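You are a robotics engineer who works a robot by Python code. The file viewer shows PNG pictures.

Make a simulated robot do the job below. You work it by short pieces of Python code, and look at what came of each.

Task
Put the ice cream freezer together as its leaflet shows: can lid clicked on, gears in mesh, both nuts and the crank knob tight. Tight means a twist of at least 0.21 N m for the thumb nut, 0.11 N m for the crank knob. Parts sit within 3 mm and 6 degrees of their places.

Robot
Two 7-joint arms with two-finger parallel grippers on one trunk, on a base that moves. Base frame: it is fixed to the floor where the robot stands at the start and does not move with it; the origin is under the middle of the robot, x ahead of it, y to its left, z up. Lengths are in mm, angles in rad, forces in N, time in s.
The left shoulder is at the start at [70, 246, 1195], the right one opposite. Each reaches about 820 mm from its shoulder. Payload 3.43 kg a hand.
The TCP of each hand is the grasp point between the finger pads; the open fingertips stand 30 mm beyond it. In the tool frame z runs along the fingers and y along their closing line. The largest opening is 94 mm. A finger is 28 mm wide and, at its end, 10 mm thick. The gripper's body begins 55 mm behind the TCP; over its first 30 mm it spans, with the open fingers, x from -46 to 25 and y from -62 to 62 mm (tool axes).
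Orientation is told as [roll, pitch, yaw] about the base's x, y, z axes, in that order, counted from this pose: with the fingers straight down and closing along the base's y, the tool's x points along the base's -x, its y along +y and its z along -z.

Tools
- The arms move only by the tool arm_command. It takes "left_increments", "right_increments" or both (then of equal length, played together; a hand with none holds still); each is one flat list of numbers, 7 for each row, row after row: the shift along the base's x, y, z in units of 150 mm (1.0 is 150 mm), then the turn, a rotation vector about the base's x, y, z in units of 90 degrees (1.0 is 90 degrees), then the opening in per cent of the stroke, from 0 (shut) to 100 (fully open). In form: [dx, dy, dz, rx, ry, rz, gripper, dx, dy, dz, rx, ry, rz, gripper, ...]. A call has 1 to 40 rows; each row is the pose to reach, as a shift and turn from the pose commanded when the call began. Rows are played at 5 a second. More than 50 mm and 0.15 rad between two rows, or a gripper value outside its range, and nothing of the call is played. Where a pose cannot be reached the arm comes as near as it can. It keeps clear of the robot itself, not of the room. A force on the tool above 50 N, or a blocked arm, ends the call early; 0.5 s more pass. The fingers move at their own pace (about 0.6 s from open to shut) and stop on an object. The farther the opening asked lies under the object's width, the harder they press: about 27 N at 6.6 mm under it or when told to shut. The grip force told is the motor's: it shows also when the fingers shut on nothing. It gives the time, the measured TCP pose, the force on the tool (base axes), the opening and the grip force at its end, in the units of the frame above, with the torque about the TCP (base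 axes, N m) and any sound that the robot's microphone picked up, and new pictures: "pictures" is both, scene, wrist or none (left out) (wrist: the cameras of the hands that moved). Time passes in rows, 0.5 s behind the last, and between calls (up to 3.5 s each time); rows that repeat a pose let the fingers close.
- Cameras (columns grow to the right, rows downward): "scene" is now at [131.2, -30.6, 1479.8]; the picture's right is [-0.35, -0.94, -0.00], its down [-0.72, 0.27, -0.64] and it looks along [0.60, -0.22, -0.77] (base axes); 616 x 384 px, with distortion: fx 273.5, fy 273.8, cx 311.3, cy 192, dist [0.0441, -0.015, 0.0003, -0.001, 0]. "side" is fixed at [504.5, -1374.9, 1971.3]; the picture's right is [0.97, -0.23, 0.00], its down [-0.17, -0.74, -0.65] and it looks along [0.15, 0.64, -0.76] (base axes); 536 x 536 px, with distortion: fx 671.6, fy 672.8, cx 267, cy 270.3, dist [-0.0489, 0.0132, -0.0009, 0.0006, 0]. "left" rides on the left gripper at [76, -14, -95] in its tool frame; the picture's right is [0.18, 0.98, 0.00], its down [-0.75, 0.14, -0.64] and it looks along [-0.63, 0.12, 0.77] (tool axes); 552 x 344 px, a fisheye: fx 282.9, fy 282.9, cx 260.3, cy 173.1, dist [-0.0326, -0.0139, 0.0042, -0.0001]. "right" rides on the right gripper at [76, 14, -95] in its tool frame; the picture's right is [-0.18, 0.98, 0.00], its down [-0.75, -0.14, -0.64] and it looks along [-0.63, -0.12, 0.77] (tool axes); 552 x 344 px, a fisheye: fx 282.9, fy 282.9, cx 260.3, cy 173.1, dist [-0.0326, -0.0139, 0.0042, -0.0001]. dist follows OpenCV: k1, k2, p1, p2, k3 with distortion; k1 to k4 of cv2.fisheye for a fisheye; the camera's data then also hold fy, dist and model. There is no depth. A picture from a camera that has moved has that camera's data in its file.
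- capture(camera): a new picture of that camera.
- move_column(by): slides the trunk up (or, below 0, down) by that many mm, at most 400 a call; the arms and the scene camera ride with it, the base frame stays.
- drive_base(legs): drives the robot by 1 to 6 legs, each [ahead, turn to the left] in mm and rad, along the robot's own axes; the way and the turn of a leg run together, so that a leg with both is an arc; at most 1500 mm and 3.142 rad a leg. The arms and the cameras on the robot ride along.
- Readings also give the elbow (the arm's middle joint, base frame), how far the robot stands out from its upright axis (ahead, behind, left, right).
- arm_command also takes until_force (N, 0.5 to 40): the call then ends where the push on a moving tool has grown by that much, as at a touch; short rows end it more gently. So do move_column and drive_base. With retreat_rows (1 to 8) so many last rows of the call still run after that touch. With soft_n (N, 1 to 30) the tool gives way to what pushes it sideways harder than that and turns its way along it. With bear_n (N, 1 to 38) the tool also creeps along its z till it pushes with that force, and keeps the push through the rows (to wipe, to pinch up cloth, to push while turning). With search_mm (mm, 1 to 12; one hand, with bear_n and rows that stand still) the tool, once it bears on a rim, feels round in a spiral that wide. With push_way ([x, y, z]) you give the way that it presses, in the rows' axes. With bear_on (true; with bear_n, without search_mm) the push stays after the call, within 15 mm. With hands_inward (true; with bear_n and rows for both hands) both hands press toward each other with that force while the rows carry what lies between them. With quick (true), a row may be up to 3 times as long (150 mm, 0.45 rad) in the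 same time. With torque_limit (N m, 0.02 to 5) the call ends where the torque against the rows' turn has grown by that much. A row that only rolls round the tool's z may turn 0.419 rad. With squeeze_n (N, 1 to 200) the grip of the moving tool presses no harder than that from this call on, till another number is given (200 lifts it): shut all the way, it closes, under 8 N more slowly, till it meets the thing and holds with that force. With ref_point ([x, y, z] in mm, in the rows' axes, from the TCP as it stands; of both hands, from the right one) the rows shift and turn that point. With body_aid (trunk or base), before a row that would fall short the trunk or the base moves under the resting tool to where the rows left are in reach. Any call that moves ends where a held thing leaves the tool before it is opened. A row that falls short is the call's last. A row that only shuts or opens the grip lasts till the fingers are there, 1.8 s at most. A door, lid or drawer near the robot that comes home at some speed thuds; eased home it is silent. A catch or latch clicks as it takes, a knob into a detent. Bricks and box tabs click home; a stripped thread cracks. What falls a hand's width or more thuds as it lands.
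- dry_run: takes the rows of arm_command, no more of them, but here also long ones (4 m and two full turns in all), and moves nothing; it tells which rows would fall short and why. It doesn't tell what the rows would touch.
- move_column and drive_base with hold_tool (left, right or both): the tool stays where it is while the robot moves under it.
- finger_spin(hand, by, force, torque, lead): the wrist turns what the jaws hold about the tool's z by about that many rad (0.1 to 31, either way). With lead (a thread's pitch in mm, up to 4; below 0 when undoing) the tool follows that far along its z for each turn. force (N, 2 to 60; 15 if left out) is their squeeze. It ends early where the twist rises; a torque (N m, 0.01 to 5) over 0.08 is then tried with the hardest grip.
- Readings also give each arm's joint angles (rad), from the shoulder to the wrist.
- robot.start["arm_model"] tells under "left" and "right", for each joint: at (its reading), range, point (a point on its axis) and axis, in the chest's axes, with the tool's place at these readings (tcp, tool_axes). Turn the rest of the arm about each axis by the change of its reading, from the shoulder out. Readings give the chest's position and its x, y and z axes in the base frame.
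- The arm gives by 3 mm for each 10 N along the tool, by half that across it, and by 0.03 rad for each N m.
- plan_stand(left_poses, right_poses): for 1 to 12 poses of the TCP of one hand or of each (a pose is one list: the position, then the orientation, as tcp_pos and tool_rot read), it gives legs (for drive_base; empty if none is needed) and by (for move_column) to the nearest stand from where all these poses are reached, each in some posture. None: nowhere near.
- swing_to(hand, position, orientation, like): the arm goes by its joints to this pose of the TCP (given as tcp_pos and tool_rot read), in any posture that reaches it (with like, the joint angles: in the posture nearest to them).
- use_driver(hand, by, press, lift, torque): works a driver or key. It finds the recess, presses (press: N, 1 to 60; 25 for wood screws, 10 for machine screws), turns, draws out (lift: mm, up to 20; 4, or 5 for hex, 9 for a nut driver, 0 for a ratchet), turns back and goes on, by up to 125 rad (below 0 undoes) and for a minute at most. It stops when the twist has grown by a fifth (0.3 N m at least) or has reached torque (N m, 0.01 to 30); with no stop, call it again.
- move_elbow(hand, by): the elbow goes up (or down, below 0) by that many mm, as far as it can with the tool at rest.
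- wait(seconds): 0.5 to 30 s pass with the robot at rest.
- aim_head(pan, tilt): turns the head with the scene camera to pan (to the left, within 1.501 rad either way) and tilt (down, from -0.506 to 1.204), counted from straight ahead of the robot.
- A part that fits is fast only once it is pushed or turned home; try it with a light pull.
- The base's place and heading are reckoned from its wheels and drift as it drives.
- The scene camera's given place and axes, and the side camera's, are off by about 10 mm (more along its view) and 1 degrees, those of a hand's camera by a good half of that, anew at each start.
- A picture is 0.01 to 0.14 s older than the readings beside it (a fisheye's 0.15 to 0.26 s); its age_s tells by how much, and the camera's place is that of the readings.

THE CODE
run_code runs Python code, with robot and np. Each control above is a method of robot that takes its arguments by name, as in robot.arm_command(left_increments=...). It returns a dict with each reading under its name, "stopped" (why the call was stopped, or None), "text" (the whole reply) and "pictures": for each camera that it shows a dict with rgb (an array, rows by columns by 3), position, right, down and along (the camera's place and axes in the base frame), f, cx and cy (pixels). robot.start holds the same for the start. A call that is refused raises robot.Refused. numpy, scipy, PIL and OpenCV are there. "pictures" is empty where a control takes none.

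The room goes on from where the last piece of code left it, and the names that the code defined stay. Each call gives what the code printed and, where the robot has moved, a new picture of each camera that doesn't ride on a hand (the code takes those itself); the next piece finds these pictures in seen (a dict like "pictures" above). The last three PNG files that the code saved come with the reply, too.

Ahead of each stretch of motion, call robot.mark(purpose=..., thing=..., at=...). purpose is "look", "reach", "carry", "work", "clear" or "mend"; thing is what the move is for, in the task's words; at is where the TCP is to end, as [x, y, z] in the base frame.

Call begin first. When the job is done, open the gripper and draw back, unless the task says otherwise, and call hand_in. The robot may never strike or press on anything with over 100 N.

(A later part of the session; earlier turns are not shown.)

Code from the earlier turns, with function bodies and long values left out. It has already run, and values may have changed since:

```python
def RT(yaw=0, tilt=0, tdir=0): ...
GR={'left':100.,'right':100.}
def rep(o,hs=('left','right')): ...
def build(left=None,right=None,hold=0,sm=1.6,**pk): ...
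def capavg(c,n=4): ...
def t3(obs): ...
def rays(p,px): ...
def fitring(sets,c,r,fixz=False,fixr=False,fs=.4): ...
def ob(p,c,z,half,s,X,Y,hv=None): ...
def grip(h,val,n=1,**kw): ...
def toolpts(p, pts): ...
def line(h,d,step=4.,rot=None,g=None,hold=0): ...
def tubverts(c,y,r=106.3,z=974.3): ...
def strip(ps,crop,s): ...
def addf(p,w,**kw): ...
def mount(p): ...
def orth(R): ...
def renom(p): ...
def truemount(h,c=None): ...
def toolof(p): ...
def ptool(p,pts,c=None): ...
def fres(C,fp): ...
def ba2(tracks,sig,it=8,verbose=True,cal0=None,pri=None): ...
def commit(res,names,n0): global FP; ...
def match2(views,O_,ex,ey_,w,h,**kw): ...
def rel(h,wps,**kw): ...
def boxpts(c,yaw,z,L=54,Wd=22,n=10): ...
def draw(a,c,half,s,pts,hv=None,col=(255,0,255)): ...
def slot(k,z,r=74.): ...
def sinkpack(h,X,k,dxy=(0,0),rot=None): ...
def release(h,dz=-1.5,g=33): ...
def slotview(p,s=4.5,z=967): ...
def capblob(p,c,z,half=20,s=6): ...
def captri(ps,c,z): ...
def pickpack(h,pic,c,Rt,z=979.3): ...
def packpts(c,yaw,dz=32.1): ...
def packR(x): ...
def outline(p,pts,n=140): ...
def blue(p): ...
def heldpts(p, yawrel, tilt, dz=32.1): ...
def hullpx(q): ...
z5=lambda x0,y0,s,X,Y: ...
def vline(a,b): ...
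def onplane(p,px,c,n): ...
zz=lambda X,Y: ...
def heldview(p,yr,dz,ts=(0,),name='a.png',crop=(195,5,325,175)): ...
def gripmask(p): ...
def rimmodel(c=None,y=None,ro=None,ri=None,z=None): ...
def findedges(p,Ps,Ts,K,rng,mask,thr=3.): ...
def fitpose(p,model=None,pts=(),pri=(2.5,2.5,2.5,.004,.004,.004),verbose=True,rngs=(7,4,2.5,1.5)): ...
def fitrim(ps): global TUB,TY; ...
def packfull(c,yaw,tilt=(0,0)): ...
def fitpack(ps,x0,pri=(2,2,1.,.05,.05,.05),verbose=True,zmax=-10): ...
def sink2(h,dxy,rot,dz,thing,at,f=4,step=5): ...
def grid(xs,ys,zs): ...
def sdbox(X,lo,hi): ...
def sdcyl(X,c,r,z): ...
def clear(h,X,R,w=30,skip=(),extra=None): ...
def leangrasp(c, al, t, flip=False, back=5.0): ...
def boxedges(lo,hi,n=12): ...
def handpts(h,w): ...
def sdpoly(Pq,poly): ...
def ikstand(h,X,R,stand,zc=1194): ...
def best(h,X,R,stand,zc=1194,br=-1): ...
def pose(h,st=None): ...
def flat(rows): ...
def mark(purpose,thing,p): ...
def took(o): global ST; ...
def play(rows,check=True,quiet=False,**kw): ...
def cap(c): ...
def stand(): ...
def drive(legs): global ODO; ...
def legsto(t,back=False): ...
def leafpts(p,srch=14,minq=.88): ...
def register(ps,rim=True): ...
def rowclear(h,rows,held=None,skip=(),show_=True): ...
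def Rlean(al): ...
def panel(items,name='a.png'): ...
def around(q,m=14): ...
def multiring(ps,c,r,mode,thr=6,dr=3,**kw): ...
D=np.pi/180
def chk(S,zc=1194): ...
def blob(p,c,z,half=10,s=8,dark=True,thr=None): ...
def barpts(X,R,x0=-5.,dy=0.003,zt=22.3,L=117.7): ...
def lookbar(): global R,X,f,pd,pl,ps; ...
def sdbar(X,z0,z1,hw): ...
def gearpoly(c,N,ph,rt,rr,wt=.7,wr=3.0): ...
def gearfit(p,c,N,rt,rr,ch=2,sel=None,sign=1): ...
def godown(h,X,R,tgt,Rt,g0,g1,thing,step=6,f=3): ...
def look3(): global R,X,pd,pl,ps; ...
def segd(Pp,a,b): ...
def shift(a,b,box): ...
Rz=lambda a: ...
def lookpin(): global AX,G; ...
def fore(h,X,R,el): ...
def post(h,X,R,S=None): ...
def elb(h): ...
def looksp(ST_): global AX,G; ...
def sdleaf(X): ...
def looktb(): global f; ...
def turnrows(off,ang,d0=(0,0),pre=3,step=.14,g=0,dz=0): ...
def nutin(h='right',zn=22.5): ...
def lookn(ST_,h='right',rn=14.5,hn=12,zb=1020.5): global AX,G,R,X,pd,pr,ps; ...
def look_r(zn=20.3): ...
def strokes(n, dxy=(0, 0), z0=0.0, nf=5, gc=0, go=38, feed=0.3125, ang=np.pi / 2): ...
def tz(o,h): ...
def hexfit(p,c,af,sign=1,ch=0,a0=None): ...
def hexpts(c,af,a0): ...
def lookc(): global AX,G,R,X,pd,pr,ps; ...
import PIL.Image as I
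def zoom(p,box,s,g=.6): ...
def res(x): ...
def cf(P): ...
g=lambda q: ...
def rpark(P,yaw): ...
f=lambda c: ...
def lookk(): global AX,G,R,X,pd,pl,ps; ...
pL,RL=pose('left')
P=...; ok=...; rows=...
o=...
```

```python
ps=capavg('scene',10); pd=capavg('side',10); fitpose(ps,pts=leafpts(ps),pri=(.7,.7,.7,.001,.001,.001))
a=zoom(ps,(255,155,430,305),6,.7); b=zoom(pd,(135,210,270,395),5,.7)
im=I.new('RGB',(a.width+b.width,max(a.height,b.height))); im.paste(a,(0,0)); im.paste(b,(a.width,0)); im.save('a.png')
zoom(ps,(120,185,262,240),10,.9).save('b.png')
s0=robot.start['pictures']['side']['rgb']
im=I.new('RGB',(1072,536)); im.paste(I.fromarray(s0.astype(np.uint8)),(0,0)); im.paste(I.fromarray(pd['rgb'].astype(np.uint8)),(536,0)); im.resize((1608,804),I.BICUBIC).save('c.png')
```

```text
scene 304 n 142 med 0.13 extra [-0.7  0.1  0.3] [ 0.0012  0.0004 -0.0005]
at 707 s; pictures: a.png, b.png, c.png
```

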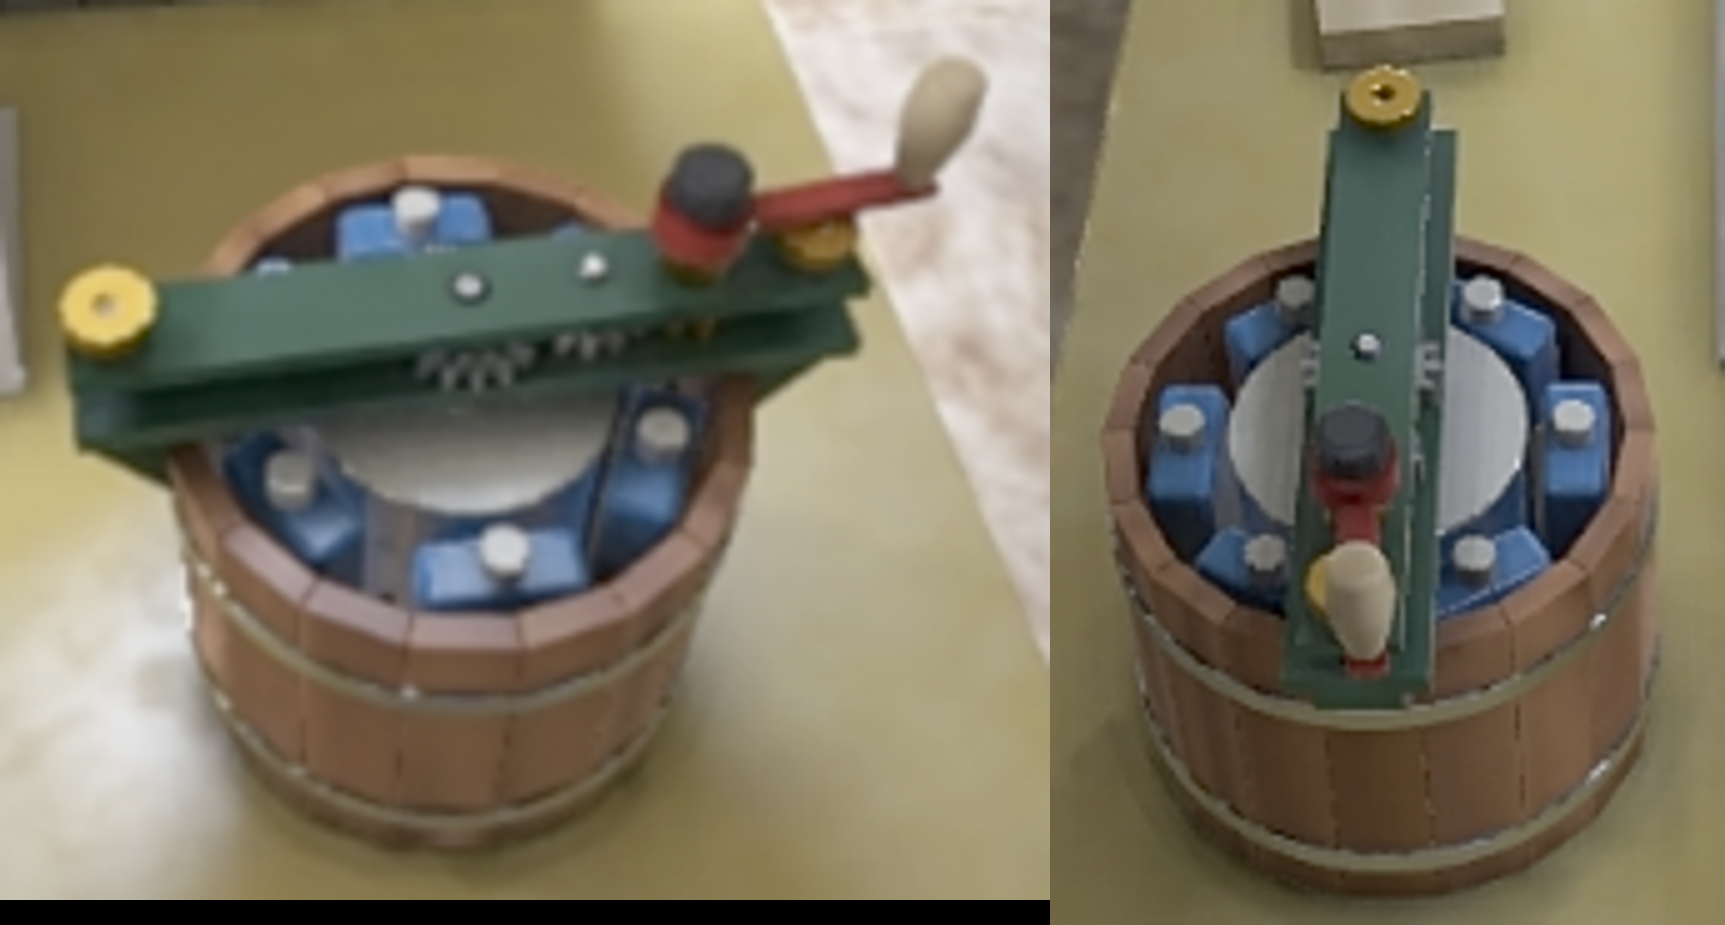

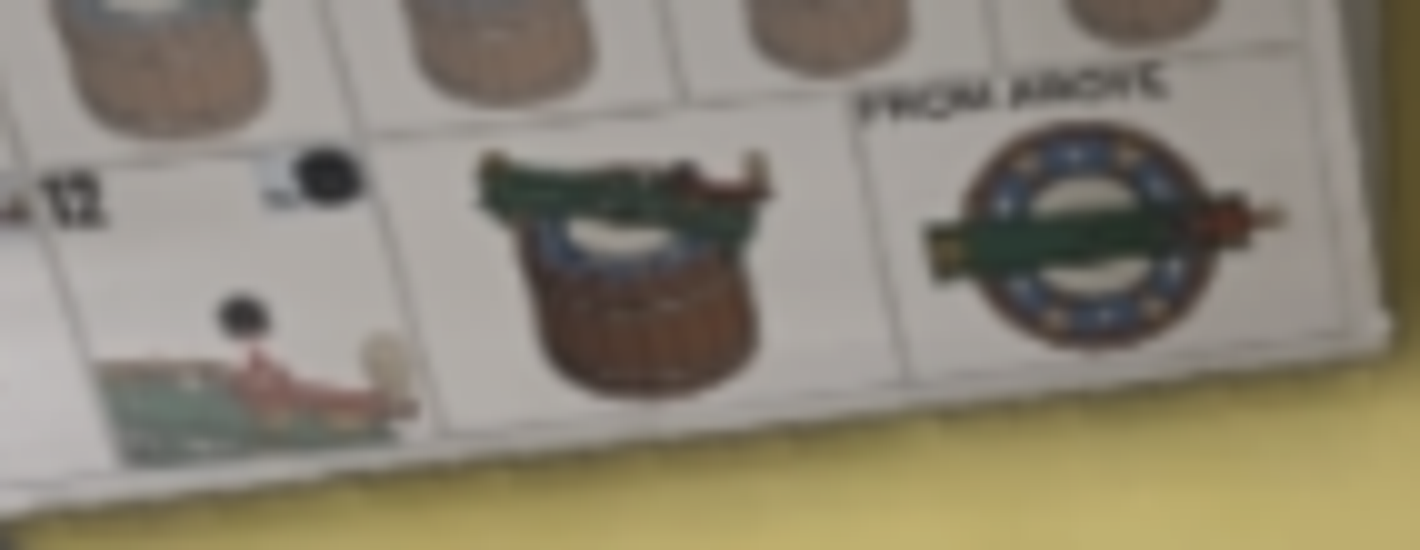

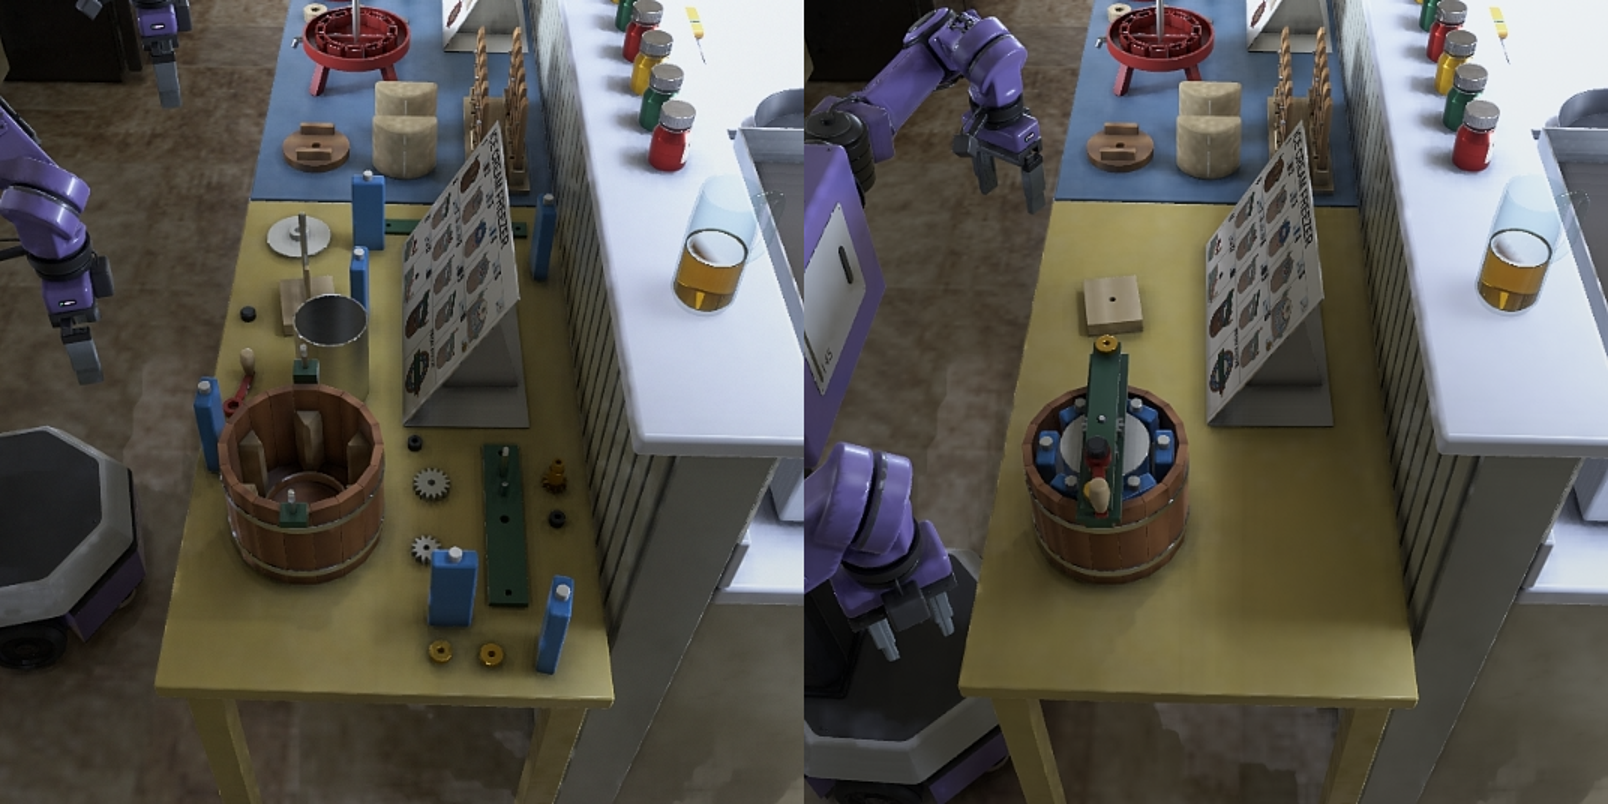

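Request:
hand_in()

```text
Handed in.
```

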